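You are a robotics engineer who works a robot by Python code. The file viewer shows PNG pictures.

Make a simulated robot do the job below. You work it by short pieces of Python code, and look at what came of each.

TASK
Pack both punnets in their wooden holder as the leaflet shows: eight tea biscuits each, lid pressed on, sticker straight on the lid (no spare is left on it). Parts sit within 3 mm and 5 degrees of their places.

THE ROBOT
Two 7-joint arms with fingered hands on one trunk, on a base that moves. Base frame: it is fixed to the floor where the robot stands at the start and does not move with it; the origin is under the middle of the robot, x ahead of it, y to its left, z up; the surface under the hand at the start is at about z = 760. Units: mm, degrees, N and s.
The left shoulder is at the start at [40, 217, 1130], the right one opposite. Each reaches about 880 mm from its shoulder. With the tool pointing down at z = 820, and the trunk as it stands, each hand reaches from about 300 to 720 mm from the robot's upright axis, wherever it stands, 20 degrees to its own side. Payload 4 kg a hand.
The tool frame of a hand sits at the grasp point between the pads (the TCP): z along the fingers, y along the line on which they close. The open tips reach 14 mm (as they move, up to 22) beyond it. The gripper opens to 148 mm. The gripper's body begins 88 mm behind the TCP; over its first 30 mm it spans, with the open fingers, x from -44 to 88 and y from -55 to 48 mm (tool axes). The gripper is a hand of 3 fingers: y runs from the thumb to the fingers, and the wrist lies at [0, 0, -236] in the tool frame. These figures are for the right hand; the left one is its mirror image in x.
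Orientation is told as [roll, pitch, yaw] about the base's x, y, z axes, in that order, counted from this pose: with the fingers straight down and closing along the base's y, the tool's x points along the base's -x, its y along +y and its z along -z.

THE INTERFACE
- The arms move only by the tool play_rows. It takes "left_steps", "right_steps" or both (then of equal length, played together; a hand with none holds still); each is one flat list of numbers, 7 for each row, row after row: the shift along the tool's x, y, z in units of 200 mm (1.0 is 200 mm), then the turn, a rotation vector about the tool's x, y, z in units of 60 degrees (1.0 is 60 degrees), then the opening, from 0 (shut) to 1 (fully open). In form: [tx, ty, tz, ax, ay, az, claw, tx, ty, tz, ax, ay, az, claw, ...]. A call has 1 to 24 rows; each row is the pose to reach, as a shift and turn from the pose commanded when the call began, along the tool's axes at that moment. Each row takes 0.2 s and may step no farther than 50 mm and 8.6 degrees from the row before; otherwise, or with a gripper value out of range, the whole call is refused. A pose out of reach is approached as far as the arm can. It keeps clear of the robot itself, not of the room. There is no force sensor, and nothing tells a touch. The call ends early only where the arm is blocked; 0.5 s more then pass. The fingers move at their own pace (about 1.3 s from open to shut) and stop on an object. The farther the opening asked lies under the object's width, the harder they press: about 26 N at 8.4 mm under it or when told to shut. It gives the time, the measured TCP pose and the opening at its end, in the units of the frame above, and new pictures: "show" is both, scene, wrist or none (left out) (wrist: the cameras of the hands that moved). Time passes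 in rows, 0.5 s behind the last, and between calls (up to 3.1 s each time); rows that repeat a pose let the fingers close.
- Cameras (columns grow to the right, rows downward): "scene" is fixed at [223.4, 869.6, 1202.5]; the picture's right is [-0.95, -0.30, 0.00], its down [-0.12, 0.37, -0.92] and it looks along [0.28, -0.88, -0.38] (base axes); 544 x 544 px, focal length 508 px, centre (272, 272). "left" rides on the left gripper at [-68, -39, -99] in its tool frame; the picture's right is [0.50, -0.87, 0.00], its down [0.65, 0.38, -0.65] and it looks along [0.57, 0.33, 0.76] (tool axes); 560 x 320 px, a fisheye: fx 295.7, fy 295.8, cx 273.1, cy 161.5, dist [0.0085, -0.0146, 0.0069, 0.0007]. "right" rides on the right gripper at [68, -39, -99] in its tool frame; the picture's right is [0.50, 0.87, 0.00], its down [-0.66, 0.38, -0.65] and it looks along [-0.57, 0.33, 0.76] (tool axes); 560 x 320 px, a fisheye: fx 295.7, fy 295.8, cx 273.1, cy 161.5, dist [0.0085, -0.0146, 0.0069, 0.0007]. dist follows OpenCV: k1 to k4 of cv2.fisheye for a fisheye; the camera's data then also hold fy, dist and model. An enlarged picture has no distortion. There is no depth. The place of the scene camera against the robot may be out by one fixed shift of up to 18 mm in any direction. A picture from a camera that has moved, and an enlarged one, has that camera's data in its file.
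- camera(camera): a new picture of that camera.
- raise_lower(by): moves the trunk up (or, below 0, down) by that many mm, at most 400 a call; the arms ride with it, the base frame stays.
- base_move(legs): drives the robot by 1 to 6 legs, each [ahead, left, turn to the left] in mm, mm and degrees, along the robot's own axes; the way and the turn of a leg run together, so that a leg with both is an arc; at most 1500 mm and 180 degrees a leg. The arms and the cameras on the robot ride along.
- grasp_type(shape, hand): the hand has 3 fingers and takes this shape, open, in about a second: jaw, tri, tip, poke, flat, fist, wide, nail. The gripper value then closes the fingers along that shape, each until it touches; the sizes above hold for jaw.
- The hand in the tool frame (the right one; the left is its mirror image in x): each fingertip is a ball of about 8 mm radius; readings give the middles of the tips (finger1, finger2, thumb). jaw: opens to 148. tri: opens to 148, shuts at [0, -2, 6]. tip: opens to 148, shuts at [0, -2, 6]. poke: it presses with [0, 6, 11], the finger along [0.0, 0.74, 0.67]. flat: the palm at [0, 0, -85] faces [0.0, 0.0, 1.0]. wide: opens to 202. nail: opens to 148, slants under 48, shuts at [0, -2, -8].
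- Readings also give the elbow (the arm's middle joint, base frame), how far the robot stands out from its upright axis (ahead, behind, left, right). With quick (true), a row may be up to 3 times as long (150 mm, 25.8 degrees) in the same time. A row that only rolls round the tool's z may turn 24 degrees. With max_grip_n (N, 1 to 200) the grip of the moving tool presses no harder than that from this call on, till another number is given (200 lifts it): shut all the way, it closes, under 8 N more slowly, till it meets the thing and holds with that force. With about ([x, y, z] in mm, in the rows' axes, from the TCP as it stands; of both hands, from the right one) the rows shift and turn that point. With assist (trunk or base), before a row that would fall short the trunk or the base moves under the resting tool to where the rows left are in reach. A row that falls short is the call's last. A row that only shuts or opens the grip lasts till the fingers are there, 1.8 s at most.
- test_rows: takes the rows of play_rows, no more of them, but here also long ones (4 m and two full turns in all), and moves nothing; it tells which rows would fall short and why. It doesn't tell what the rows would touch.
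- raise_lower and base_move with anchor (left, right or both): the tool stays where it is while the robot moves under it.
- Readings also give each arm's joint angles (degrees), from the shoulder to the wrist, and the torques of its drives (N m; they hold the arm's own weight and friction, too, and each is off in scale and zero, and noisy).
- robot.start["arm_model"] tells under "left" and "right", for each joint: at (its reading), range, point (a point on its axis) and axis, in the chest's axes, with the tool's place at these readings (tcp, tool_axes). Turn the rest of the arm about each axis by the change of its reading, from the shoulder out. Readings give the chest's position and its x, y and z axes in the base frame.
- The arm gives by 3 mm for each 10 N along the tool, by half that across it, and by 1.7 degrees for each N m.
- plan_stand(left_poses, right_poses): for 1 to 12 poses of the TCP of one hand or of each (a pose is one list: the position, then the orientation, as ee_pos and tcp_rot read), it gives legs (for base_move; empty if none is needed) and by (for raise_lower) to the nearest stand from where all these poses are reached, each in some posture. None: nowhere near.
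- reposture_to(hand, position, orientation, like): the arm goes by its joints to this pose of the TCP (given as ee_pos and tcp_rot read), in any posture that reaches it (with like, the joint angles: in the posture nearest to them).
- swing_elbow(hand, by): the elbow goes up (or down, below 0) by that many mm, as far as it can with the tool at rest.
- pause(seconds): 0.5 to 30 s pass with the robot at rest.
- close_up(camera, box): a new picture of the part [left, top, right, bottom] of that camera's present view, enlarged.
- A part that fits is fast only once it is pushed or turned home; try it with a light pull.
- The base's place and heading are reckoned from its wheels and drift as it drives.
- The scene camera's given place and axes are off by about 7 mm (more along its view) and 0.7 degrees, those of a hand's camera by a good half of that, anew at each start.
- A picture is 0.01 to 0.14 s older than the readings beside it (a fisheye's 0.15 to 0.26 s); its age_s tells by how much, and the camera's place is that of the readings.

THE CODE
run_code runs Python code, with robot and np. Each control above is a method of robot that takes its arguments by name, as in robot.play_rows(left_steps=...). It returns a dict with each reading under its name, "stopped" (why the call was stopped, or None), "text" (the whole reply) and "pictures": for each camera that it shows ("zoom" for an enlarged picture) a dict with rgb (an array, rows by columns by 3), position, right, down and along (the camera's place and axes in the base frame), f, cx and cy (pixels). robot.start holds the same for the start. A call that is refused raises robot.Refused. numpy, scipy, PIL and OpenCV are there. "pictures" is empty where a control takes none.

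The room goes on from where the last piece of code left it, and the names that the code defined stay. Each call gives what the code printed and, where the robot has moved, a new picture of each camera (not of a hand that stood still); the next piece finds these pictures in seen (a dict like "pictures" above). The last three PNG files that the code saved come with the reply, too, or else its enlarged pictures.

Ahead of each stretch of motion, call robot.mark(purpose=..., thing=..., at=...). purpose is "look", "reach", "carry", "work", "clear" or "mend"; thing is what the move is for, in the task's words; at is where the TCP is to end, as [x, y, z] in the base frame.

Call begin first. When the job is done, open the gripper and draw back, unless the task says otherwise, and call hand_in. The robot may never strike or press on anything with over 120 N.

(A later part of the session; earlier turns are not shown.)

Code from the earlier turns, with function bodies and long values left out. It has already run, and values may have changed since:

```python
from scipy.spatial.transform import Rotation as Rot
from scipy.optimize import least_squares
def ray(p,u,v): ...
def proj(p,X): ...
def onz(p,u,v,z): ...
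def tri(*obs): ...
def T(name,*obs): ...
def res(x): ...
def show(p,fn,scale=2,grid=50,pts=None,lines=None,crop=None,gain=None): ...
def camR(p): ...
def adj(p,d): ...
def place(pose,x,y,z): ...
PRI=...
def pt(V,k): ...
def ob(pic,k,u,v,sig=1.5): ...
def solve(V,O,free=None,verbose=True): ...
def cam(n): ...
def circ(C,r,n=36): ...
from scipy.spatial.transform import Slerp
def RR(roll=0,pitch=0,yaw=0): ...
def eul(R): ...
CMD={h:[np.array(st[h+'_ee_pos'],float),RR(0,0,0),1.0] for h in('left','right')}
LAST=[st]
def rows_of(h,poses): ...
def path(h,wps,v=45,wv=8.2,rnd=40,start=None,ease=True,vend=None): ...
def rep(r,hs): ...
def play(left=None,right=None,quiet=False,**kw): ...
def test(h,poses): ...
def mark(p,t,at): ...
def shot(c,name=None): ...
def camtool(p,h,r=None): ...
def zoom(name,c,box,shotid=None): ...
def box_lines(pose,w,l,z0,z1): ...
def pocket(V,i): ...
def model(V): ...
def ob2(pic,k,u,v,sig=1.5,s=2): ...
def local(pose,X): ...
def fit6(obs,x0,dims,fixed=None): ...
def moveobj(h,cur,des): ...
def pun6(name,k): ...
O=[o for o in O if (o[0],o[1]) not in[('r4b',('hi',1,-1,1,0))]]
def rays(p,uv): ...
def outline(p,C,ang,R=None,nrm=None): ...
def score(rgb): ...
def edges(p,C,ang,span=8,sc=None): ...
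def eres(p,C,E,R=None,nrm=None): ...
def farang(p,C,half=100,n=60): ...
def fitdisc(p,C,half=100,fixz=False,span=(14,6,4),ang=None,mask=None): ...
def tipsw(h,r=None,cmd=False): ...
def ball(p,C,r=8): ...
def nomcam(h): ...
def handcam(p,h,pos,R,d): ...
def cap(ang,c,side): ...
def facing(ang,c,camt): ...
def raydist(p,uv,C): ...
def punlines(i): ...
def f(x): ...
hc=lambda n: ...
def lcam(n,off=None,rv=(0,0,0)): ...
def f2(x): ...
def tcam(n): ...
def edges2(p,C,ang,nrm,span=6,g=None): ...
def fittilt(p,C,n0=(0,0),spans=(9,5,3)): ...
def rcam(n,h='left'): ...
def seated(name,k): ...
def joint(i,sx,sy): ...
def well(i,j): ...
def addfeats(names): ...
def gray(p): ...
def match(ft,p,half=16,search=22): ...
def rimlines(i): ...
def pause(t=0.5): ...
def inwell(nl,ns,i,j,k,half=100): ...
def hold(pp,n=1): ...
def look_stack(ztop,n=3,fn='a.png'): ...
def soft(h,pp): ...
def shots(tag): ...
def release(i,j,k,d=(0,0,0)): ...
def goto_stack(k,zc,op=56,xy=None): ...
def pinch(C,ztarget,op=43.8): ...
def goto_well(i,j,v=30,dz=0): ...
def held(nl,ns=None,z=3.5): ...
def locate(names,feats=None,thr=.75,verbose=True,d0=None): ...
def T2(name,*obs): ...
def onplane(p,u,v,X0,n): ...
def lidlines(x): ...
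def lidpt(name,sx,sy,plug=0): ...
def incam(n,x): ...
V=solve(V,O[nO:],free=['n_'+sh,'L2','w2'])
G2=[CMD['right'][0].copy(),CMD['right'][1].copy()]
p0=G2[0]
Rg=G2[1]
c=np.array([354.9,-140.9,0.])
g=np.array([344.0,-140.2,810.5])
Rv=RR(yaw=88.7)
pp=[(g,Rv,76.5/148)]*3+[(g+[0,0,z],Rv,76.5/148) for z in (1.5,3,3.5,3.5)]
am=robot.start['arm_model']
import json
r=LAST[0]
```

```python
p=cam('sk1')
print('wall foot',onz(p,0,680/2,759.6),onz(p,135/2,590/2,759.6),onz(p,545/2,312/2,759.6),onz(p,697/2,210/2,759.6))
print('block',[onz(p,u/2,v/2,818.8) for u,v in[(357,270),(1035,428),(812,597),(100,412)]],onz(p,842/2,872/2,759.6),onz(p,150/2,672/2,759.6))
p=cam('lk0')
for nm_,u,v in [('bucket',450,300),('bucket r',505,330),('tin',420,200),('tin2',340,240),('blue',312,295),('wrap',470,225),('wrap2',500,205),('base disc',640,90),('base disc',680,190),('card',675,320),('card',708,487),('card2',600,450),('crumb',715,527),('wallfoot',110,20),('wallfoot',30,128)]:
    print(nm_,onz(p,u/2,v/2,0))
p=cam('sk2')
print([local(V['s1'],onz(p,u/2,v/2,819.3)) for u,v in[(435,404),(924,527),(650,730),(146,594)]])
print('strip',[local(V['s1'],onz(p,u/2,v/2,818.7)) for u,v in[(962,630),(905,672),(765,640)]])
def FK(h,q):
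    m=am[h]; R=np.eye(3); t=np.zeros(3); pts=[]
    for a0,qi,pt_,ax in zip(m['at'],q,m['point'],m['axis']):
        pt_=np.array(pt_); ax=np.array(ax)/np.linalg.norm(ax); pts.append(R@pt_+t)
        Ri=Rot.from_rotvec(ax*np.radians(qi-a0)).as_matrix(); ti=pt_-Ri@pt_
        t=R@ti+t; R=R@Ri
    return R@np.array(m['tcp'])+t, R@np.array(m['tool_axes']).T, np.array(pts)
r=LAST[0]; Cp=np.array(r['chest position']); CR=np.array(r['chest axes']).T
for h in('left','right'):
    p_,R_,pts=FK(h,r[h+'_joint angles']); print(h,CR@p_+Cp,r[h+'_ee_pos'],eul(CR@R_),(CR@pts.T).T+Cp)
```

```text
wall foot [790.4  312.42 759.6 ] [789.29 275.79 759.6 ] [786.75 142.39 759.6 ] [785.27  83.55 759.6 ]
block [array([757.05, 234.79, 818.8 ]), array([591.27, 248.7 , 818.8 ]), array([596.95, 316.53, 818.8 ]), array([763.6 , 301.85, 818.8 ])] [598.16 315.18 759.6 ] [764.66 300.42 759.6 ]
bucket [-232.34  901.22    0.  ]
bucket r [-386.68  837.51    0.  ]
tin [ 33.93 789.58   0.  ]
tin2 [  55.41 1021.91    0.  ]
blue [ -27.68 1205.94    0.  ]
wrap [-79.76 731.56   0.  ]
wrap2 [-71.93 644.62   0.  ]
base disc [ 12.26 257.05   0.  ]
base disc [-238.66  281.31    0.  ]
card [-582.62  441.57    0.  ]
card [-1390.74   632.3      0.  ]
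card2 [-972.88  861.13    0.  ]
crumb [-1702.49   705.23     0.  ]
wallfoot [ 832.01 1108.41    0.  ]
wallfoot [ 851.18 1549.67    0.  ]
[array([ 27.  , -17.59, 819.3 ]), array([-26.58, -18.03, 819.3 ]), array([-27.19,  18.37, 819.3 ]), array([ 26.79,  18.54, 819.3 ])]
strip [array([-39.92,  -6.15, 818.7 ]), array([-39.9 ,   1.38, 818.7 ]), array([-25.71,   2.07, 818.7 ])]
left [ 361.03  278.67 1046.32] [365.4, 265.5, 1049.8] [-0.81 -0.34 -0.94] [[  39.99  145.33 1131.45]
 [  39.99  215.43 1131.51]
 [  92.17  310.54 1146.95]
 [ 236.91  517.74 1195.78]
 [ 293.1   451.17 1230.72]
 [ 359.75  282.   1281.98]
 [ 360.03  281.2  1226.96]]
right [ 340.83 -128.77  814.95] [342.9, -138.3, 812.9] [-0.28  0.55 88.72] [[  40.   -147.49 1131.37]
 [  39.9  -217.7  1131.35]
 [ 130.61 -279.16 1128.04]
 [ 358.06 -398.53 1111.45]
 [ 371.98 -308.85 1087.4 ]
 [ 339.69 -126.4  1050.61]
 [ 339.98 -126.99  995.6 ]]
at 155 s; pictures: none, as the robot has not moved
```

```python
FD={'t':np.array([0,-1.,0]),'f1':np.array([-.8660254,.5,0]),'f2':np.array([.8660254,.5,0])}
def RH(h,p,top='t'):
    h,p=np.radians([h,p]); z=np.array([np.cos(h)*np.cos(p),np.sin(h)*np.cos(p),-np.sin(p)]); u=np.array([np.cos(h)*np.sin(p),np.sin(h)*np.sin(p),np.cos(p)])
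    f=FD[top]; A=np.stack([f,np.cross([0,0,1.],f),[0,0,1.]],1); B=np.stack([u,np.cross(z,u),z],1); return B@A.T
def Rz(a): return Rot.from_euler('z',a,degrees=True).as_matrix()
def torob(S,p,R): M=Rz(-S[2]); return M@(np.array(p,float)-[S[0],S[1],S[3]]),M@R
CH=np.array([4.7,-16,1132.5]); CRr=CR.copy()
RG=np.array(am['left']['range'])
def IK(p,R,q0,h='left',wreg=.02,qref=None):
    pc=CRr.T@(p-CH); Rc_=CRr.T@R; qref=q0 if qref is None else qref
    def f(q):
        a,b,_=FK(h,q); return np.r_[a-pc,np.degrees(Rot.from_matrix(b.T@Rc_).as_rotvec())*3,wreg*(q-qref)]
    s=least_squares(f,np.clip(q0,RG[:,0]+3,RG[:,1]-3),bounds=(RG[:,0]+2,RG[:,1]-2),max_nfev=40); return s.x,np.linalg.norm(s.fun[:6])
def keyposes(top,side):
    hp=0 if side=='near' else -180; sg=-1 if side=='near' else 1
    return {'s1':([643.4,337,816.5],RH(-95,0,top)),'s2':([723,330,816.5],RH(-90,0,top)),'L1':([356.8+sg*12,8,825],RH(hp,40,top)),'L2':([354+sg*12,-140,825],RH(hp,40,top))}
qL=np.array(LAST[0]['left_joint angles'])
def follow(S,seq,q):
    out=[]; p0,R0_=np.array([365,265,1050.]),RR(yaw=-1)
    for nm_,(p,R) in seq:
        p1,R1_=torob(S,p,R); sl=Slerp([0,1],Rot.from_matrix([R0_,R1_])); mx=0
        for s in np.linspace(0,1,5)[1:]:
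            q,e=IK(p0+(p1-p0)*s,sl(s).as_matrix(),q); mx=max(mx,e)
        p0,R0_=p1,R1_; pts=(CRr@FK('left',q)[2].T).T+CH; W_=(Rz(S[2])@pts.T).T+[S[0],S[1],S[3]]
        out.append((nm_,q,e,mx,W_[3],W_[5],np.hypot(*pts[5][:2])))
    return out
for S in [(30,300,-40,-60),(30,300,-60,-60),(60,260,-50,-80),(80,300,-45,0)]:
  for top in('t','f1'):
    K=keyposes(top,'near'); print(S,top)
    for o in follow(S,[(k,K[k]) for k in('s1','L1','s2','L2')],qL): print('  ',o[0],np.round(o[1]),round(o[2],1),round(o[3],1),np.round(o[4]),np.round(o[5]),round(o[6]))
```

```text
(30, 300, -40, -60) t
   s1 [  52.   79.  -96.   76.    3.   82. -162.] 0.0 0.0 [ 483.  663. 1009.] [664. 572. 817.] 690
   L1 [  19.  -21.  -54.  111.   11. -162.  -55.] 26.1 26.1 [197. 241. 763.] [162.  38. 952.] 294
   s2 [  51.   71.  -90.   57. -130.  -86.   76.] 0.1 4.0 [503. 622. 980.] [723. 566. 817.] 742
   L2 [  75.  -21.  -90.   72.  103. -159.    9.] 19.1 19.1 [342. 112. 988.] [ 175. -112.  983.] 437
(30, 300, -40, -60) f1
   s1 [  41.   79.  -83.   76. -134.  -80.  -53.] 0.0 0.1 [ 477.  667. 1001.] [664. 572. 817.] 690
   L1 [  20.  -21.  -54.  109.   12. -162. -170.] 28.4 28.4 [199. 239. 764.] [158.  31. 946.] 298
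   s2 [  70.   69. -121.   57. -113.  -92.  -49.] 0.1 3.9 [ 519.  605. 1003.] [723. 566. 817.] 742
   L2 [  75.  -21.  -90.   72.  103. -159. -111.] 19.2 19.2 [342. 112. 988.] [ 175. -112.  983.] 437
(30, 300, -60, -60) t
   s1 [ 141.  137. -131.   79.  -60.   93. -124.] 0.0 0.0 [395. 631. 865.] [664. 572. 817.] 690
   L1 [ 168.  145. -145.  142. -140.  105.   21.] 282.6 282.6 [412. 516. 783.] [494. 328. 974.] 464
   s2 [ 132.  120. -145.   68. -162.  -82.   90.] 10.5 169.1 [464. 630. 941.] [712. 568. 829.] 733
   L2 [ 103.  -12. -128.   82. -135.  117.  111.] 0.0 89.2 [ 325.   23. 1134.] [ 162. -140.  977.] 459
(30, 300, -60, -60) f1
   s1 [  80.  101. -145.   80. -109.  -98.  -63.] 0.1 7.5 [ 523.  601. 1056.] [664. 572. 817.] 690
   L1 [  15.  -20.  -38.  115.   -4. -162. -170.] 37.5 46.4 [171. 208. 751.] [147.   5. 941.] 318
   s2 [  13.   90.  -86.   63.  -89. -110.  -53.] 0.0 34.6 [ 557.  548. 1041.] [723. 566. 817.] 742
   L2 [  36.  -21.  -35.   87.   18. -162. -162.] 18.5 21.8 [219. 110. 817.] [ 164. -121.  963.] 442
(60, 260, -50, -80) t
   s1 [  99.  104. -145.   85.   -3.   85. -164.] 0.1 0.1 [ 484.  648. 1016.] [664. 572. 817.] 680
   L1 [  10.  -21.  -51.  125.   -6. -162.  -66.] 29.3 61.5 [183. 211. 727.] [158.  37. 945.] 244
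   s2 [  26.   90.  -83.   70. -110.  -96.   66.] 0.0 50.8 [ 541.  590. 1027.] [723. 566. 817.] 730
   L2 [  31.  -21.  -51.   97.   21. -162.  -42.] 47.7 47.7 [255. 125. 777.] [170. -86. 939.] 363
(60, 260, -50, -80) f1
   s1 [ 138.  141. -124.  122.  -90.   58. -170.] 106.3 106.3 [331. 656. 840.] [563. 518. 911.] 566
   L1 [ 168.  145. -145.  142. -128.  102. -106.] 311.3 311.3 [399. 539. 763.] [512. 368. 954.] 464
   s2 [ 144.  135. -129.  111.  -90.   52. -170.] 101.6 192.1 [378. 641. 842.] [618. 510. 902.] 611
   L2 [ 168.  145. -145.  142. -122.   92. -108.] 406.7 406.7 [399. 539. 763.] [512. 368. 954.] 464
(80, 300, -45, 0) t
   s1 [  -7.   78.  -43.   80.    2.   80. -170.] 0.1 0.1 [ 518.  667. 1035.] [664. 572. 817.] 644
   L1 [  12.  -21.  -55.  106.    8. -162.  -45.] 15.2 15.2 [212. 255. 810.] [164.  28. 965.] 285
   s2 [  40.   75.  -96.   65. -115.  -89.   59.] 0.0 0.8 [ 558.  616. 1037.] [723. 566. 817.] 696
   L2 [  67.  -21.  -92.   71.  102. -162.   18.] 20.5 20.5 [ 364.   96. 1004.] [ 179. -112.  985.] 424
(80, 300, -45, 0) f1
   s1 [  50.   80. -114.   81. -113.  -89.  -73.] 0.0 3.3 [ 554.  634. 1066.] [664. 572. 817.] 644
   L1 [  12.  -21.  -55.  106.    8. -162. -165.] 15.2 15.2 [212. 255. 810.] [164.  28. 965.] 285
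   s2 [  45.   75. -103.   65. -112.  -90.  -62.] 0.0 0.8 [ 562.  611. 1040.] [723. 566. 817.] 696
   L2 [  67.  -21.  -92.   71.  102. -162. -102.] 20.6 20.6 [ 364.   96. 1004.] [ 179. -112.  985.] 424
at 155 s; pictures: none, as the robot has not moved
```

```python
import time
def mkFK(h):
    m=am[h]; A0=np.array(m['at']); PT=np.array(m['point']); AX=np.array(m['axis']); AX/=np.linalg.norm(AX,axis=1)[:,None]; TC=np.array(m['tcp']); TA=Rot.from_matrix(np.array(m['tool_axes']).T).as_matrix()
    def fk(Q):
        n=len(Q); R=np.tile(np.eye(3),(n,1,1)); t=np.zeros((n,3)); ps=[];ax=[]
        for i in range(7):
            ps.append(R@PT[i]+t); ax.append(R@AX[i])
            Ri=Rot.from_rotvec(np.radians(Q[:,i]-A0[i])[:,None]*AX[i]).as_matrix(); ti=PT[i]-Ri@PT[i]
            t=np.einsum('nij,nj->ni',R,ti)+t; R=R@Ri
        return R@TC+t,R@TA,np.stack(ps,1),np.stack(ax,1)
    return fk
fkL=mkFK('left')
def bIK(Pt,Rt,Q,it=40,mg=4):
    Pc=(Pt-CH)@CRr; Rc_=CRr.T@Rt; Q=Q.copy(); lo,hi=RG[:,0]+mg,RG[:,1]-mg
    for k in range(it):
        p,R,ps,ax=fkL(Q); e=np.c_[Pc-p,200*Rot.from_matrix(Rc_@R.transpose(0,2,1)).as_rotvec()]
        J=np.concatenate([np.cross(ax,p[:,None]-ps),200*ax],2).transpose(0,2,1)
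        for rep_ in range(2):
            dq=np.einsum('nji,nj->ni',J,np.linalg.solve(J@J.transpose(0,2,1)+400*np.eye(6),e[...,None])[...,0])
            blk=((Q<=lo)&(dq<0))|((Q>=hi)&(dq>0)); J=J*(~blk)[:,None,:]
        dq=np.degrees(dq); dq/=np.maximum(1,np.abs(dq).max(1)/15)[:,None]; Q=np.clip(Q+dq,lo,hi)
    p,R,ps,ax=fkL(Q); e=np.c_[Pc-p,200*Rot.from_matrix(Rc_@R.transpose(0,2,1)).as_rotvec()]
    return Q,np.linalg.norm(e,axis=1),ps@CRr.T+CH
SS=np.array([(x,y,th,dz) for x in(-200,-100,0,80) for y in(60,140,220,300,350) for th in(-75,-60,-45,-30,-15,0,15) for dz in(-200,-100,0,100)],float)
seeds=np.array([[75,50,-95,90,-110,-90,-50],[90,20,-90,100,110,-130,-100],[90,30,-90,100,-110,120,-70],[90,10,-100,100,110,-130,60],[60,70,-90,80,0,80,-150],[100,0,-120,90,-130,120,0]],float)
def feas(pose,SS,mg=8):
    T=[torob(S,*pose) for S in SS]; Pt=np.array([t[0] for t in T]); Rt=np.array([t[1] for t in T]); best=np.full(len(SS),1e9); bq=np.zeros((len(SS),7))
    for sd_ in seeds:
        Q,e,ps=bIK(Pt,Rt,np.tile(sd_,(len(SS),1)),mg=mg)
        e=e+np.maximum(0,300-np.hypot(ps[:,5,0],ps[:,5,1]))+np.maximum(0,280-np.hypot(ps[:,3,0],ps[:,3,1]))+np.maximum(0,880-(ps[:,3,2]+SS[:,3]))
        m=e<best; best[m]=e[m]; bq[m]=Q[m]
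    return best,bq
t0=time.time(); FE={}
Kn=keyposes('f1','near'); Kf=keyposes('f1','far')
for k,ps_ in [('s1',Kn['s1']),('s2',Kn['s2']),('n1',Kn['L1']),('n2',Kn['L2']),('f1',Kf['L1']),('f2',Kf['L2'])]: FE[k]=feas(ps_,SS)
print(time.time()-t0)
ok={k:FE[k][0]<1.5 for k in FE}; print({k:int(v.sum()) for k,v in ok.items()})
print('near',SS[ok['s1']&ok['s2']&ok['n1']&ok['n2']]); print('far',SS[ok['s1']&ok['s2']&ok['f1']&ok['f2']])
```

```text
14.487186431884766
{'s1': 169, 's2': 108, 'n1': 176, 'n2': 197, 'f1': 278, 'f2': 168}
near [[-100.  350.  -60. -200.]
 [   0.  300.  -75. -200.]
 [   0.  300.  -75. -100.]
 [   0.  300.  -75.    0.]
 [   0.  300.  -60. -200.]
 [   0.  300.  -60. -100.]
 [   0.  300.  -60.    0.]
 [   0.  350.  -75. -200.]
 [   0.  350.  -75. -100.]
 [   0.  350.  -75.    0.]
 [   0.  350.  -60. -200.]
 [   0.  350.  -60. -100.]
 [   0.  350.  -60.    0.]
 [  80.  300.  -75. -200.]
 [  80.  300.  -75. -100.]
 [  80.  300.  -75.    0.]
 [  80.  300.  -75.  100.]
 [  80.  300.  -60. -200.]
 [  80.  300.  -60. -100.]
 [  80.  300.  -60.    0.]
 [  80.  300.  -60.  100.]
 [  80.  350.  -75. -200.]
 [  80.  350.  -75. -100.]
 [  80.  350.  -75.    0.]
 [  80.  350.  -75.  100.]]
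far [[   0.  140.  -60. -200.]
 [   0.  140.  -45. -200.]
 [   0.  220.  -75. -200.]
 [   0.  220.  -75. -100.]
 [   0.  220.  -60. -200.]
 [   0.  220.  -60. -100.]
 [   0.  220.  -45. -200.]
 [   0.  220.  -45. -100.]
 [   0.  300.  -75. -200.]
 [   0.  300.  -75. -100.]
 [   0.  300.  -75.    0.]
 [   0.  300.  -60. -200.]
 [   0.  300.  -60. -100.]
 [   0.  300.  -60.    0.]
 [   0.  350.  -75. -200.]
 [   0.  350.  -75. -100.]
 [   0.  350.  -75.    0.]
 [  80.   60.  -45. -100.]
 [  80.   60.  -15. -200.]
 [  80.  140.  -60. -100.]
 [  80.  140.  -60.    0.]
 [  80.  140.  -45. -100.]
 [  80.  140.  -45.    0.]
 [  80.  140.  -30.    0.]
 [  80.  140.  -15. -200.]
 [  80.  140.  -15. -100.]
 [  80.  220.  -75. -200.]
 [  80.  220.  -60. -100.]
 [  80.  220.  -60.    0.]
 [  80.  220.  -45. -100.]
 [  80.  220.  -45.    0.]
 [  80.  220.  -30. -200.]
 [  80.  220.  -30. -100.]
 [  80.  220.  -30.    0.]
 [  80.  300.  -75. -200.]
 [  80.  300.  -75. -100.]
 [  80.  300.  -75.    0.]
 [  80.  300.  -75.  100.]
 [  80.  300.  -60. -100.]
 [  80.  300.  -60.    0.]
 [  80.  300.  -60.  100.]
 [  80.  300.  -45. -200.]
 [  80.  300.  -45. -100.]
 [  80.  350.  -75. -200.]
 [  80.  350.  -75. -100.]
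 [  80.  350.  -75.    0.]
 [  80.  350.  -75.  100.]
 [  80.  350.  -60. -200.]
 [  80.  350.  -60. -100.]
 [  80.  350.  -60.    0.]]
at 155 s; pictures: none, as the robot has not moved
```

```python
rng=np.random.default_rng(0)
def cloud(S,pose,n=400,mg=5):
    p,R=torob(S,*pose); Q0=rng.uniform(RG[:,0]+10,RG[:,1]-10,(n,7)); Q,e,ps=bIK(np.tile(p,(n,1)),np.tile(R,(n,1,1)),Q0,it=60,mg=mg)
    m=(e<1)&(np.hypot(ps[:,3,0],ps[:,3,1])>260)&(Q[:,2]<40); W_=ps[m]@Rz(S[2]).T+[S[0],S[1],S[3]]; return Q[m],W_
S=(60,320,-66,-30)
for top in('f1',):
  K=keyposes(top,'near')
  for k in K:
    Q,W_=cloud(S,K[k]); print(k,top,len(Q))
    for sg in(1,-1):
        m=np.where(np.sign(Q[:,5])==sg)[0]; m=m[np.argsort(W_[m,3,2])]
        for i in m[np.unique(np.linspace(0,len(m)-1,6).astype(int))] if len(m) else []: print('   ',np.round(Q[i]),'elb',np.round(W_[i,3]))
```

```text
s1 f1 125
    [ 129.  142. -133.   83.  -49.   86.  107.] elb [414. 651. 912.]
    [-59.  45.  40.  83. -32.  82.  96.] elb [440. 663. 957.]
    [-54.  93. -44.  83.  20. 127.  19.] elb [ 612.  509. 1084.]
    [-10.  92. -85.  83.  20. 122.  23.] elb [ 607.  520. 1085.]
    [  44.   93. -136.   83.   19.  118.   27.] elb [ 601.  533. 1086.]
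    [  51.   94. -142.   83.   19.  117.   28.] elb [ 600.  537. 1086.]
    [ -61.   94.  -38.   83.  -69. -128.  -71.] elb [ 614.  505. 1083.]
    [ -29.   92.  -67.   83.  -74. -124.  -72.] elb [ 609.  516. 1085.]
    [ -10.   92.  -85.   83.  -76. -122.  -72.] elb [ 607.  520. 1085.]
    [  28.   93. -121.   83.  -79. -120.  -73.] elb [ 604.  528. 1086.]
    [  51.   94. -142.   83.  -82. -117.  -73.] elb [ 600.  537. 1086.]
    [  51.   94. -142.   83.  -82. -117.  -73.] elb [ 600.  537. 1086.]
s2 f1 140
    [ 147.  140. -125.   69.  -68.   95.  114.] elb [450. 593. 870.]
    [-50.  51.  37.  69. -32.  84.  98.] elb [483. 628. 945.]
    [-60.  61.  26.  69. -10.  86.  83.] elb [517. 624. 996.]
    [-32.  89. -56.  69.  26. 119.  39.] elb [ 605.  522. 1066.]
    [  51.   89. -142.   69.   27.  122.   37.] elb [ 609.  514. 1066.]
    [  33.   89. -123.   69.   26.  121.   37.] elb [ 608.  516. 1066.]
    [ -52.   53.   35.   69. -159.  -84.  -36.] elb [488. 629. 955.]
    [ -52.   53.   35.   69. -159.  -84.  -36.] elb [488. 629. 955.]
    [ -59.   88.  -28.   69.  -76. -118.  -60.] elb [ 603.  526. 1066.]
    [   9.   89.  -99.   69.  -72. -120.  -60.] elb [ 607.  518. 1066.]
    [  16.   89. -105.   69.  -71. -121.  -60.] elb [ 607.  518. 1066.]
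    [  35.   89. -125.   69.  -70. -121.  -59.] elb [ 608.  516. 1066.]
L1 f1 66
    [  93.    2. -119.  116. -159.  148.    1.] elb [ 409.   31. 1109.]
    [  94.    1. -120.  116. -156.  145.    4.] elb [ 407.   30. 1114.]
    [  97.    0. -122.  116. -149.  138.   10.] elb [ 398.   28. 1128.]
    [  98.   -1. -124.  116. -145.  133.   13.] elb [ 391.   26. 1138.]
    [ 106.   -7. -133.  116. -129.  114.   25.] elb [ 355.   23. 1180.]
    [ 114.  -16. -142.  116. -113.   94.   35.] elb [ 299.   26. 1221.]
    [  90.    3. -116.  116.  149. -159.  -50.] elb [ 418.   34. 1092.]
    [  90.    3. -116.  116.  149. -159.  -50.] elb [ 418.   34. 1092.]
    [  93.    2. -119.  116.  142. -148.  -58.] elb [ 410.   31. 1108.]
    [  95.    1. -121.  116.  138. -142.  -63.] elb [ 403.   29. 1120.]
    [  98.   -1. -123.  116.  135. -136.  -67.] elb [ 395.   27. 1133.]
    [ 114.  -16. -142.  116.  123.  -94.  -89.] elb [ 299.   26. 1221.]
L2 f1 54
    [  92.   -6. -117.   79. -159.  137.  -21.] elb [ 360.   15. 1098.]
    [  95.   -8. -123.   79. -148.  128.  -14.] elb [ 349.   13. 1116.]
    [  99.  -11. -129.   79. -136.  119.   -7.] elb [ 333.   11. 1137.]
    [ 102.  -14. -136.   79. -125.  110.   -2.] elb [ 314.   11. 1155.]
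    [ 106.  -18. -142.   79. -115.  102.    2.] elb [ 293.   12. 1171.]
    [ 106.  -18. -142.   79. -115.  102.    2.] elb [ 293.   12. 1171.]
    [  84.   -3. -106.   79.  131. -159.  -84.] elb [ 375.   22. 1056.]
    [  84.   -3. -106.   79.  131. -159.  -84.] elb [ 375.   22. 1056.]
    [  84.   -3. -106.   79.  131. -159.  -84.] elb [ 375.   22. 1056.]
    [  84.   -3. -106.   79.  131. -159.  -84.] elb [ 375.   22. 1056.]
    [  90.   -6. -116.   79.  125. -140.  -96.] elb [ 363.   16. 1091.]
    [ 106.  -18. -142.   79.  128. -102. -115.] elb [ 293.   12. 1171.]
at 155 s; pictures: none, as the robot has not moved
```

```python
pk_=np.array([350,-400,960.])
mark('clear','lid 2',pk_)
pp=[(g+[0,0,1.5],Rv,76.5/148),(g+[0,0,-0.3],Rv,76.5/148),(g+[0,0,-0.3],Rv,92/148),(g+[0,0,2],Rv,92/148),(g+[0,0,11],Rv,92/148)]
pp+=path('right',[(g+[0,-15,75],None,None),(pk_+[0,100,-15],RR(yaw=72),None),(pk_,RR(yaw=65),None)],v=45,rnd=50,start=pp[-1])
play(right=pp)
zoom('sz15','scene',[305,245,390,335]); show(cam('sz15'),'c.png',scale=2,grid=0)
```

```text
right t 159.6 pos [347.0, -400.3, 959.7] err [-3.  -0.3 -0.3] rot [-0.1, 0.0, 65.0] w 92.8 tips [[46.2, 27.6, 5.6], [-46.5, 27.2, 6.0], [-0.4, -52.5, 7.1]] q [115.4, 77.9, -104.0, 126.3, -120.1, 118.5, 33.2] elb [137.0, -568.0, 1167.0]
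at 160 s; pictures: scene, right, c.png
```

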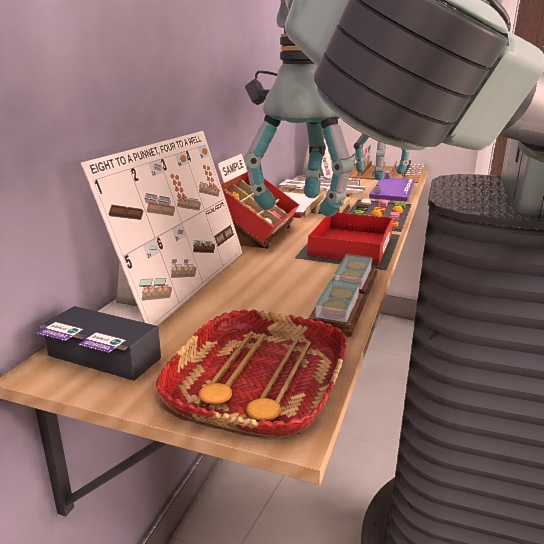

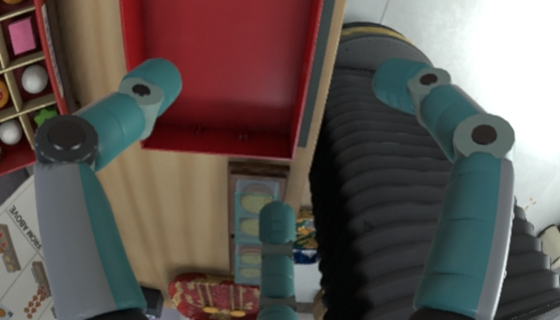

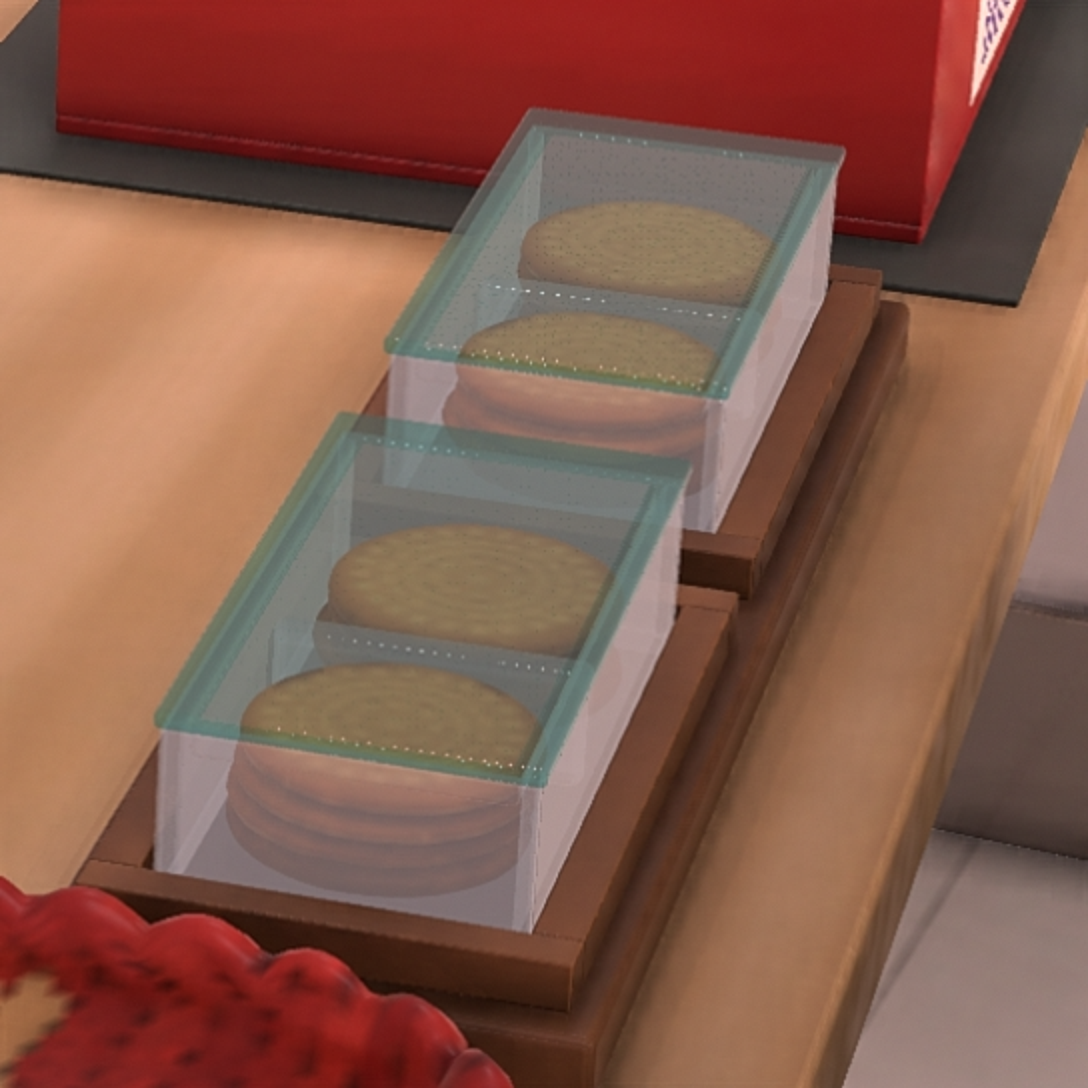

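```python
V['M1']=np.array([356.8,8.2,804.6,0,0,-1.15]); V['M2']=np.array([354.3,-140.3,804.6,0,0,-1.2])
for k in('M1','M2'): PRI[k]=(V[k].copy(),np.array([2,1,.4,.02,.02,1]))
nO=len(O)
for k,u,v in [(lidpt('M1',1,1),155,716),(lidpt('M1',-1,1),547,773),(lidpt('M1',1,-1),338,411),(lidpt('M1',-1,-1),692,461),(lidpt('M2',1,1),385,339),(lidpt('M2',-1,1),730,389),(lidpt('M2',1,-1),530,107),(lidpt('M2',-1,-1),847,148)]: ob2('sz15',k,u,v)
V=solve(V,O[nO:],free=['M1','M2'])
S0_=np.array(LAST[0]['robot x, y, heading']); print(S0_)
def totest(S,p,R):
    p1,R1_=torob(S,p,R); M=Rz(S0_[2]); return M@p1+[S0_[0],S0_[1],0],M@R1_
def seqposes(top,side,pitch=38):
    hp=0 if side=='near' else -180; sg=-1 if side=='near' else 1
    return [([650,385,830],RH(-90,0,top)),([643.4,337,816.5],RH(-95,0,top)),([620,330,900],RH(-85,10,top)),([480,180,900],RH((hp-90)/2,25,top)),([356.8+sg*12,8,825],RH(hp,pitch,top)),
     ([480,180,900],RH((hp-90)/2,25,top)),([680,380,880],RH(-88,5,top)),([723,330,816.5],RH(-90,0,top)),([680,330,900],RH(-85,10,top)),([480,150,900],RH((hp-90)/2,25,top)),([356.8+sg*12,0,870],RH(hp,pitch,top)),([354+sg*12,-140,825],RH(hp,pitch,top))]
def tst(S,poses,pr=True):
    pp=[totest(S,p,R)+(0.2,) for p,R in poses]
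    try:
        r=robot.test_rows(left_steps=rows_of('left',pp)); 
        if pr: print(S,r['text'][:700])
        return r
    except robot.Refused as e: print(S,'refused',e)
r=tst((60,320,-66,-30),seqposes('f1','near')); print(r.keys())
r=tst((80,150,-35,-40),seqposes('f1','far'))
r=tst((80,150,-35,-40),seqposes('t','far'))
```

```text
cost 3.6300727165247446 8
M1 [356.75   8.46 804.61  -0.     0.    -0.82] +- [0.27 0.71 0.32 0.02 0.02 0.23]
M2 [ 353.45 -140.48  804.75   -0.     -0.     -1.3 ] +- [0.31 0.78 0.31 0.02 0.02 0.27]
[-2.7  0.3 -0.4]
(60, 320, -66, -30) left hand would fall short: row 1, 2, 3, 4, 5, 6, 7, 8, 9, 10, 11, 12 (row 1: joint 4 at its end (1 is at the shoulder); short by 326.0 mm and 83.0 degrees; another posture of the arm reaches the last pose; with assist the robot looks for a place from which the rows are in reach)
left fingertips at the last pose, as now bent (base frame): [[545.0, 95.0, 883.0], [497.0, 75.0, 834.0], [561.0, 46.0, 834.0]]
dict_keys(['stopped', 'text', 'left hand would fall short', 'left fingertips at the last pose, as now bent (base frame)', 'pictures'])
(80, 150, -35, -40) left hand would fall short: row 1, 2, 3, 4, 5, 6, 7, 8, 9, 10, 11, 12 (row 1: joint 7 at its end (1 is at the shoulder); short by 100.0 mm and 37.0 degrees; another posture of the arm reaches the last pose; with assist the robot looks for a place from which the rows are in reach)
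left fingertips at the last pose, as now bent (base frame): [[371.0, -92.0, 893.0], [423.0, -100.0, 844.0], [383.0, -42.0, 844.0]]
(80, 150, -35, -40) left hand would fall short: row 2 (row 2: joint 1, 3 at its end (1 is at the shoulder); short by 18.0 mm and 2.0 degrees; another posture of the arm reaches the last pose; with assist the robot looks for a place from which the rows are in reach)
left fingertips at the last pose, as now bent (base frame): [[423.0, -101.0, 845.0], [383.0, -42.0, 845.0], [372.0, -93.0, 893.0]]
at 160 s; pictures: scene
```

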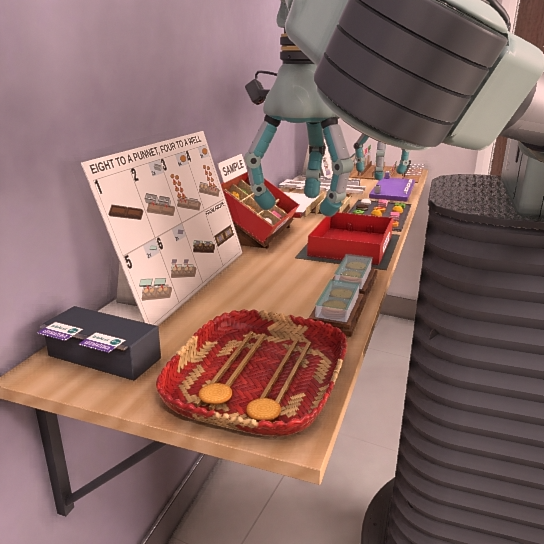

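```python
def cloud2(S,pose,n=250,mg=5):
    p,R=torob(S,*pose); Q0=rng.uniform([20,-10,-140,40,-160,30,-170],[160,120,-40,130,160,160,170],(n,7)); Q0[n//2:,5]*=-1
    Q,e,ps=bIK(np.tile(p,(n,1)),np.tile(R,(n,1,1)),Q0,it=50,mg=mg)
    m=(e<1)&(np.hypot(ps[:,3,0],ps[:,3,1])>260)&(Q[:,2]<-20)&(Q[:,0]>0); W_=ps[m]@Rz(S[2]).T+[S[0],S[1],S[3]]; return Q[m],W_
def listc(S,K,nn=4):
  print('=====',S)
  for k in K:
    Q,W_=cloud2(S,K[k]); print(k,len(Q))
    for sg in(1,-1):
        m=np.where(np.sign(Q[:,5])==sg)[0]; m=m[np.argsort(W_[m,3,2])]
        for i in m[np.unique(np.linspace(0,len(m)-1,nn).astype(int))] if len(m) else []: print('   ',np.round(Q[i]),'elb',np.round(W_[i,3]))
listc((80,200,-25,-60),keyposes('f1','far'))
listc((60,300,-55,-120),keyposes('f1','near'))
```

```text
===== (80, 200, -25, -60)
s1 149
    [ 13.  60. -20.  72. -50.  91. 109.] elb [402. 632. 893.]
    [ 57.  72. -97.  72. -11.  89.  83.] elb [456. 636. 992.]
    [  78.   69. -129.   72.    0.   93.   72.] elb [ 479.  619. 1021.]
    [  85.   66. -142.   72.    5.   97.   66.] elb [ 491.  607. 1034.]
    [  26.   69.  -50.   72. -159.  -87.  -31.] elb [425. 643. 943.]
    [  52.   72.  -89.   72. -142.  -88.  -43.] elb [451. 638. 985.]
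    [  82.   67. -137.   72. -119.  -96.  -54.] elb [ 487.  612. 1029.]
    [  85.   66. -142.   72. -116.  -97.  -55.] elb [ 491.  607. 1034.]
s2 155
    [ 30.  53. -24.  52. -60.  99. 109.] elb [452. 577. 885.]
    [ 60.  62. -97.  52. -11.  95.  86.] elb [491. 587. 970.]
    [  74.   59. -127.   52.    4.  101.   75.] elb [510. 571. 998.]
    [  80.   56. -142.   52.   12.  106.   68.] elb [ 521.  557. 1010.]
    [  40.   60.  -56.   52. -159.  -94.  -24.] elb [468. 592. 927.]
    [  63.   62. -104.   52. -129.  -96.  -38.] elb [495. 585. 977.]
    [  78.   58. -137.   52. -105. -104.  -44.] elb [ 518.  562. 1006.]
    [  80.   57. -142.   52. -101. -106.  -45.] elb [ 521.  557. 1010.]
L1 160
    [  51.    3.  -45.   87. -151.  159.   97.] elb [479. 252. 860.]
    [ 79.  15. -91.  87. -80.  98. 121.] elb [ 555.  286. 1003.]
    [  99.    9. -123.   87.  -43.   78.  107.] elb [ 549.  252. 1114.]
    [ 109.   -0. -142.   87.  -19.   74.   90.] elb [ 518.  210. 1167.]
    [  56.    7.  -53.   87.  159. -141.   40.] elb [499. 266. 881.]
    [  78.   15.  -89.   87.  159. -100.    3.] elb [554. 287. 996.]
    [ 108.    0. -141.   87. -159.  -74.  -48.] elb [ 521.  213. 1165.]
    [ 109.   -0. -142.   87. -158.  -74.  -49.] elb [ 518.  210. 1167.]
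L2 153
    [  68.  -18.  -55.   39. -139.  139.   91.] elb [442. 119. 963.]
    [ 78. -15. -86.  39. -94. 118. 100.] elb [ 464.  126. 1003.]
    [  89.  -17. -118.   39.  -54.  106.   95.] elb [ 462.  116. 1051.]
    [  91.  -18. -125.   39.  -45.  105.   92.] elb [ 458.  111. 1061.]
    [  68.  -18.  -54.   39.  147. -139.   17.] elb [442. 119. 962.]
    [  75.  -15.  -76.   39.  159. -124.    5.] elb [459. 125. 989.]
    [  91.  -18. -125.   39. -159. -105.  -21.] elb [ 458.  111. 1061.]
    [  91.  -18. -125.   39. -159. -105.  -22.] elb [ 458.  111. 1061.]
===== (60, 300, -55, -120)
s1 149
    [ 152.  142. -122.   95.  -76.   96.  137.] elb [395. 625. 764.]
    [ 101.  116. -132.   95.  -10.   73.   93.] elb [462. 693. 966.]
    [  53.  105. -110.   95.   12.   86.   65.] elb [ 520.  647. 1044.]
    [  1. 104. -75.  95.  20. 101.  46.] elb [ 559.  592. 1075.]
    [ 110.  120. -133.   95. -159.  -72.  -38.] elb [445. 698. 936.]
    [  89.  112. -129.   95. -139.  -76.  -54.] elb [480. 683. 994.]
    [  58.  106. -113.   95. -120.  -84.  -64.] elb [ 515.  652. 1039.]
    [  20.  104.  -88.   95. -105.  -95.  -70.] elb [ 545.  613. 1066.]
s2 176
    [ 165.  137. -124.   81.  -85.  100.  135.] elb [449. 583. 764.]
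    [  89.  103. -130.   81.    6.   80.   83.] elb [522. 646. 993.]
    [  57.   99. -109.   81.   15.   87.   73.] elb [ 541.  625. 1020.]
    [ 11.  99. -74.  81.  22.  95.  62.] elb [ 560.  598. 1042.]
    [ 165.  137. -124.   81.  156. -100.   17.] elb [449. 583. 764.]
    [ 124.  114. -140.   81. -159.  -74.  -32.] elb [483. 666. 919.]
    [  73.  100. -120.   81. -121.  -84.  -55.] elb [ 532.  635. 1009.]
    [   7.   99.  -71.   81. -100.  -96.  -60.] elb [ 562.  595. 1043.]
L1 82
    [ 104.   -5. -109.  117. -159.  156.  -14.] elb [ 414.   67. 1087.]
    [ 109.   -7. -114.  117. -141.  138.    1.] elb [ 397.   69. 1119.]
    [ 118.  -11. -121.  117. -125.  119.   12.] elb [ 363.   73. 1162.]
    [ 127.  -18. -129.  117. -109.   98.   20.] elb [ 311.   82. 1203.]
    [ 103.   -5. -108.  117.  157. -159.  -57.] elb [ 416.   67. 1083.]
    [ 105.   -5. -110.  117.  151. -151.  -64.] elb [ 410.   67. 1095.]
    [ 112.   -8. -116.  117.  141. -132.  -78.] elb [ 388.   70. 1132.]
    [ 127.  -18. -129.  117.  131.  -98.  -99.] elb [ 311.   82. 1203.]
L2 74
    [ 101.  -15. -111.   78. -158.  142.  -32.] elb [ 354.   41. 1068.]
    [ 107.  -18. -119.   78. -141.  129.  -22.] elb [ 337.   42. 1094.]
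    [ 107.  -18. -119.   78. -140.  128.  -21.] elb [ 335.   43. 1097.]
    [ 107.  -18. -119.   78. -140.  128.  -21.] elb [ 335.   43. 1097.]
    [  96.  -14. -104.   78.  139. -159.  -89.] elb [ 365.   41. 1039.]
    [  96.  -14. -104.   78.  139. -159.  -89.] elb [ 365.   41. 1039.]
    [ 101.  -15. -111.   78.  133. -143. -101.] elb [ 355.   41. 1066.]
    [ 107.  -18. -119.   78.  131. -128. -110.] elb [ 335.   43. 1097.]
at 160 s; pictures: none, as the robot has not moved
```

```python
def entry(S,pose,qseed,n=3):
    p,R=torob(S,*pose); Q,e,ps=bIK(p[None],R[None],np.array([qseed],float)); q1=Q[0]; out=[]
    for s in np.linspace(0,1,n+1)[1:-1]:
        a,b,_,_=fkL((qL+(q1-qL)*s)[None]); pr=CRr@a[0]+CH; Rr=CRr@b[0]
        out.append((Rz(S[2])@pr+[S[0],S[1],S[3]],Rz(S[2])@Rr))
    return out
qL=np.array(LAST[0]['left_joint angles'])
def seq2(top,side,pitch=38):
    hp=0 if side=='near' else -180; sg=-1 if side=='near' else 1
    return [([650,385,830],RH(-90,0,top)),([643.4,337,816.5],RH(-95,0,top)),([620,330,900],RH(-85,10,top)),([480,180,900],RH((hp-90)/2,28,top)),([356.8+sg*12,8,825],RH(hp,pitch,top)),([354+sg*12,-140,825],RH(hp,pitch,top)),
     ([480,180,900],RH((hp-90)/2,28,top)),([680,380,880],RH(-88,5,top)),([723,330,816.5],RH(-90,0,top)),([680,330,900],RH(-85,10,top)),([480,150,900],RH((hp-90)/2,28,top)),([354+sg*12,-140,825],RH(hp,pitch,top))]
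for S,side in [((80,170,-30,-80),'far'),((60,300,-55,-120),'near'),((60,320,-66,-30),'near'),((40,320,-55,-60),'near'),((20,330,-60,-120),'near')]:
    sq=seq2('f1',side); r=tst(S,entry(S,sq[0],[75,80,-110,80,-10,85,85])+sq,pr=False)
    if r: print(S,side,r['text'].split('\n')[0][:400])
```

```text
(80, 170, -30, -80) far left hand would fall short: row 3, 4, 5, 6, 7, 8, 9, 10, 11, 12, 13, 14 (row 3: joint 7 at its end (1 is at the shoulder); short by 26.0 mm and 41.0 degrees; another posture of the arm reaches the last pose; with assist the robot looks for a place from which the rows are in reach)
(60, 300, -55, -120) near left hand would fall short: row 3, 4, 5, 6, 7, 8, 9, 10, 11, 12, 13, 14 (row 3: joint 7 at its end (1 is at the shoulder); short by 23.0 mm and 32.0 degrees; another posture of the arm reaches the last pose; with assist the robot looks for a place from which the rows are in reach)
(60, 320, -66, -30) near left hand would fall short: row 2, 6, 7, 8, 9, 10, 13, 14 (row 2: joint 4 at its end (1 is at the shoulder); short by 50.0 mm and 193.0 degrees; another posture of the arm reaches the last pose; with assist the robot looks for a place from which the rows are in reach)
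(40, 320, -55, -60) near left hand would fall short: row 3, 4, 5, 6, 7, 8, 9, 10, 13, 14 (row 3: joint 7 at its end (1 is at the shoulder); short by 30.0 mm and 34.0 degrees; another posture of the arm reaches the last pose; with assist the robot looks for a place from which the rows are in reach)
(20, 330, -60, -120) near left hand would fall short: row 3, 4, 5, 6, 7, 8, 9, 10, 13, 14 (row 3: joint 7 at its end (1 is at the shoulder); short by 26.0 mm and 31.0 degrees; another posture of the arm reaches the last pose; with assist the robot looks for a place from which the rows are in reach)
at 160 s; pictures: scene
```

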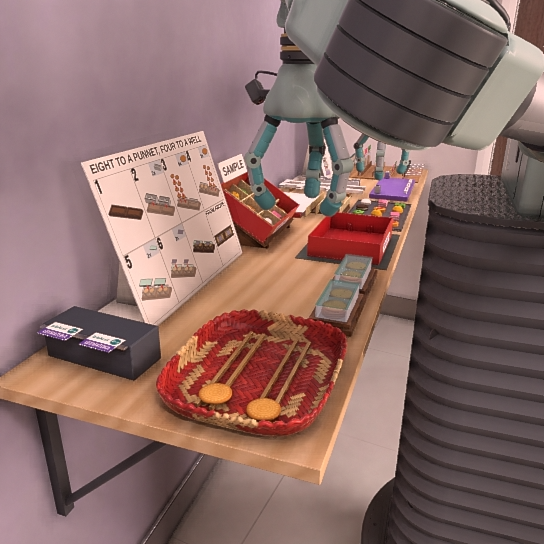

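```python
def rows_of(h,poses):
    p0,Rc,_=CMD[h]; out=[]; prev=np.zeros(3)
    for p,R,w in poses:
        v=np.degrees(Rot.from_matrix(Rc.T@R).as_rotvec()); n=np.linalg.norm(v)
        if n>1e-6:
            v2=v*(n-360)/n
            if np.linalg.norm(v2-prev)<np.linalg.norm(v-prev): v=v2
        prev=v
        out+=list(Rc.T@(np.array(p)-p0)/200)+list(v/60)+[float(np.clip(w,0,1))]
    return [float(x) for x in out]
for S,side in [((80,170,-30,-80),'far'),((60,300,-55,-120),'near'),((60,320,-66,-30),'near'),((40,320,-55,-60),'near'),((20,330,-60,-120),'near')]:
    sq=seq2('f1',side); en=entry(S,sq[0],[75,80,-110,80,-10,85,85],n=5); r=tst(S,en+sq,pr=False)
    if r: print(S,side,r['text'].split('\n')[0][:400])
print(np.round(np.array(rows_of('left',[totest(S,p,R)+(0.2,) for p,R in en+sq])).reshape(-1,7)[:,3:6]*60))
```

```text
(80, 170, -30, -80) far every row is in reach
(60, 300, -55, -120) near left hand would fall short: row 8, 9, 10, 11, 12, 15, 16 (row 8: joint 4 at its end (1 is at the shoulder); short by 134.0 mm and 72.0 degrees; another posture of the arm reaches the last pose; with assist the robot looks for a place from which the rows are in reach)
(60, 320, -66, -30) near left hand would fall short: row 8, 9, 10, 11, 12, 15, 16 (row 8: joint 4 at its end (1 is at the shoulder); short by 110.0 mm and 69.0 degrees; another posture of the arm reaches the last pose; with assist the robot looks for a place from which the rows are in reach)
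(40, 320, -55, -60) near left hand would fall short: row 8, 9, 10, 11, 12, 15, 16 (row 8: joint 4 at its end (1 is at the shoulder); short by 114.0 mm and 62.0 degrees; another posture of the arm reaches the last pose; with assist the robot looks for a place from which the rows are in reach)
(20, 330, -60, -120) near left hand would fall short: row 8, 9, 10, 11, 12, 15, 16 (row 8: joint 4 at its end (1 is at the shoulder); short by 119.0 mm and 69.0 degrees; another posture of the arm reaches the last pose; with assist the robot looks for a place from which the rows are in reach)
[[  12.   32.  -37.]
 [  16.   67.  -77.]
 [  13.  108. -113.]
 [   5.  160. -135.]
 [   1.  229. -114.]
 [  -9.  224. -119.]
 [  11.  233. -127.]
 [ 112.  268.  -61.]
 [ 188.  186.  143.]
 [ 188.  186.  143.]
 [ 112.  268.  -61.]
 [   5.  231. -121.]
 [   1.  229. -114.]
 [  11.  233. -127.]
 [ 112.  268.  -61.]
 [ 188.  186.  143.]]
at 160 s; pictures: scene
```

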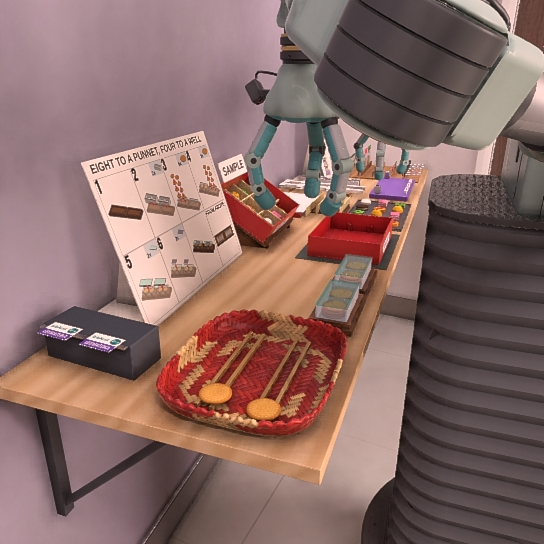

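```python
def WP(wr,h,p,top='f1'):
    R=RH(h,p,top); return (np.array(wr,float)+236*R[:,2],R)
def seq3(top='f1',pitch=38):
    arc=[WP((620,380,1020),-85,32),WP((500,120,1070),-65,52),WP((300,0,1050),-30,50)]
    L1=([345,8,825],RH(0,pitch,top)); L2=([342,-140,825],RH(0,pitch,top))
    return [([650,385,830],RH(-90,0,top)),([643.4,337,816.5],RH(-95,0,top))]+arc+[L1,L2]+arc[::-1]+[([723,330,816.5],RH(-90,0,top))]
for S in [(60,300,-55,-120),(60,320,-66,-30),(40,320,-55,-60),(20,330,-60,-120),(60,340,-60,-60),(70,290,-62,-40),(0,340,-65,-60)]:
    sq=seq3(); en=entry(S,sq[0],[75,80,-110,80,-10,85,85],n=5); r=tst(S,en+sq,pr=False)
    if r: print(S,r['text'].split('\n')[0][:250])
```

```text
(60, 300, -55, -120) left hand would fall short: row 9, 10, 11, 12, 13 (row 9: joint 1, 7 at its end (1 is at the shoulder); short by 112.0 mm and 164.0 degrees; another posture of the arm reaches the last pose; with assist the robot looks for a place from which the rows
(60, 320, -66, -30) left hand would fall short: row 8, 9, 10, 11, 12, 13 (row 8: joint 2, 5 at its end (1 is at the shoulder); short by 32.0 mm and 5.0 degrees; another posture of the arm reaches the last pose; with assist the robot looks for a place from which the rows
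(40, 320, -55, -60) left hand would fall short: row 9, 10, 11, 12, 13 (row 9: joint 1, 7 at its end (1 is at the shoulder); short by 118.0 mm and 172.0 degrees; another posture of the arm reaches the last pose; with assist the robot looks for a place from which the rows
(20, 330, -60, -120) left hand would fall short: row 9, 10, 11, 12, 13 (row 9: joint 1, 7 at its end (1 is at the shoulder); short by 105.0 mm and 164.0 degrees; another posture of the arm reaches the last pose; with assist the robot looks for a place from which the rows
(60, 340, -60, -60) left hand would fall short: row 9, 10, 11, 12, 13 (row 9: the arm would meet the robot's body; short by 10.0 mm and 12.0 degrees; another posture of the arm reaches the last pose; with assist the robot looks for a place from which the rows are in rea
(70, 290, -62, -40) left hand would fall short: row 9, 10, 11, 12, 13 (row 9: joint 4, 7 at its end (1 is at the shoulder); short by 101.0 mm and 162.0 degrees; another posture of the arm reaches the last pose; with assist the robot looks for a place from which the rows
(0, 340, -65, -60) left hand would fall short: row 10, 11, 12 (row 10: the arm would meet the robot's body; short by 85.0 mm and 95.0 degrees; another posture of the arm reaches the last pose; with assist the robot looks for a place from which the rows are in reach)
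at 160 s; pictures: scene
```

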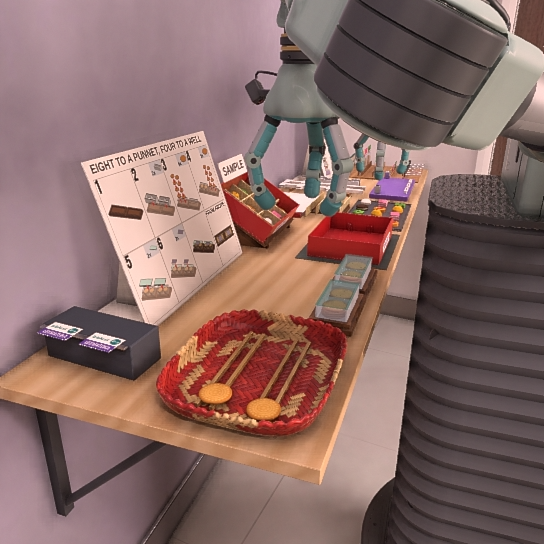

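```python
p=cam('sz15'); q=adj(dict(seen['scene']),V['s'])
for u,v in[(429,200),(418,290),(405,380),(398,440)]:
    o,d=ray(q,u,v); t=-(o[:2]@d[:2])/(d[:2]@d[:2]); X=o+t*d; print('column',X,np.hypot(*X[:2]))
print('leaflet top', onplane(q,82,162,np.array([650,100,759.6]),np.array([np.cos(np.radians(25)),0,-np.sin(np.radians(25))])), onplane(q,204,131,np.array([640,-226,759.6]),np.array([np.cos(np.radians(25)),0,-np.sin(np.radians(25))])), 'foot',onz(q,147,322,759.6))
def seq4(top='f1',pitch=38):
    mid=([500,200,900],RH(-135,28,top))
    return [([650,385,830],RH(-90,0,top)),([643.4,337,816.5],RH(-95,0,top)),([630,340,880],RH(-95,8,top)),mid,([368,8,825],RH(-181,pitch,top)),([362,8,820],RH(-181,75,top)),mid,([700,385,860],RH(-90,0,top)),([723,330,816.5],RH(-90,0,top)),([700,335,880],RH(-95,8,top)),mid,([365,-140,825],RH(-181,pitch,top)),([360,-140,820],RH(-181,75,top))]
for S in [(85,170,-32,0),(85,190,-35,0),(70,200,-35,0),(85,170,-32,-40),(70,180,-35,-40),(60,170,-35,-60),(90,150,-30,0)]:
    sq=seq4(); en=entry(S,sq[0],[75,80,-110,80,-10,85,85],n=5); r=tst(S,en+sq,pr=False)
    if r: print(S,r['text'].split('\n')[0][:250])
```

```text
column [219.71   2.12 990.45] 219.71550639076165
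column [218.42   1.78 829.02] 218.42544866968595
column [220.53   2.34 641.29] 220.53881716380502
column [218.96   1.92 498.41] 218.9661021571787
leaflet top [ 780.06  138.38 1038.51] [ 769.48 -313.83 1037.27] foot [676.83 149.4  759.6 ]
(85, 170, -32, 0) every row is in reach
(85, 190, -35, 0) every row is in reach
(70, 200, -35, 0) every row is in reach
(85, 170, -32, -40) every row is in reach
(70, 180, -35, -40) every row is in reach
(60, 170, -35, -60) every row is in reach
(90, 150, -30, 0) every row is in reach
at 160 s; pictures: scene
```

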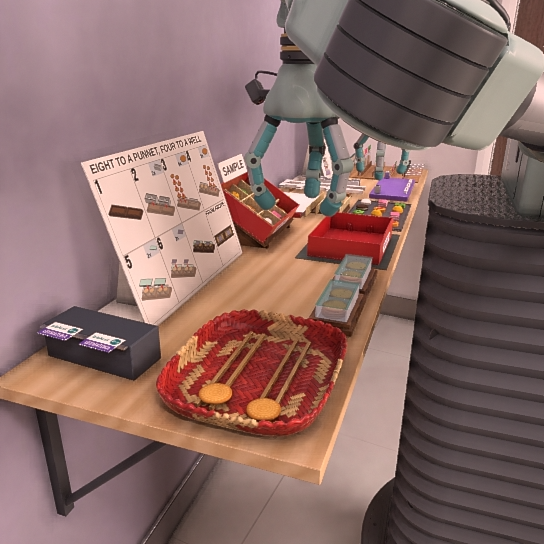

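```python
zoom('sc1','scene',[384,130,544,290]); p=cam('sc1')
A_=np.radians(np.arange(0,361,10)); cir=lambda R_,z,cx=0:np.stack([cx+R_*np.cos(A_),R_*np.sin(A_),np.full(len(A_),z)],1)
show(p,'a.png',scale=2,grid=0,lines=[cir(220,1020),cir(220,950)])
zoom('rc1','right',[280,0,560,280]); p=cam('rc1')
show(p,'b.png',scale=2,grid=0,lines=[cir(220,z) for z in(300,500,700,900)]+[cir(276,200)])
shot('left','lc1'); p=cam('lc1')
show(p,'c.png',scale=2,grid=0,lines=[cir(220,z) for z in(300,500,700,900,1020)])
```

```text
at 160 s; pictures: a.png, b.png, c.png
```

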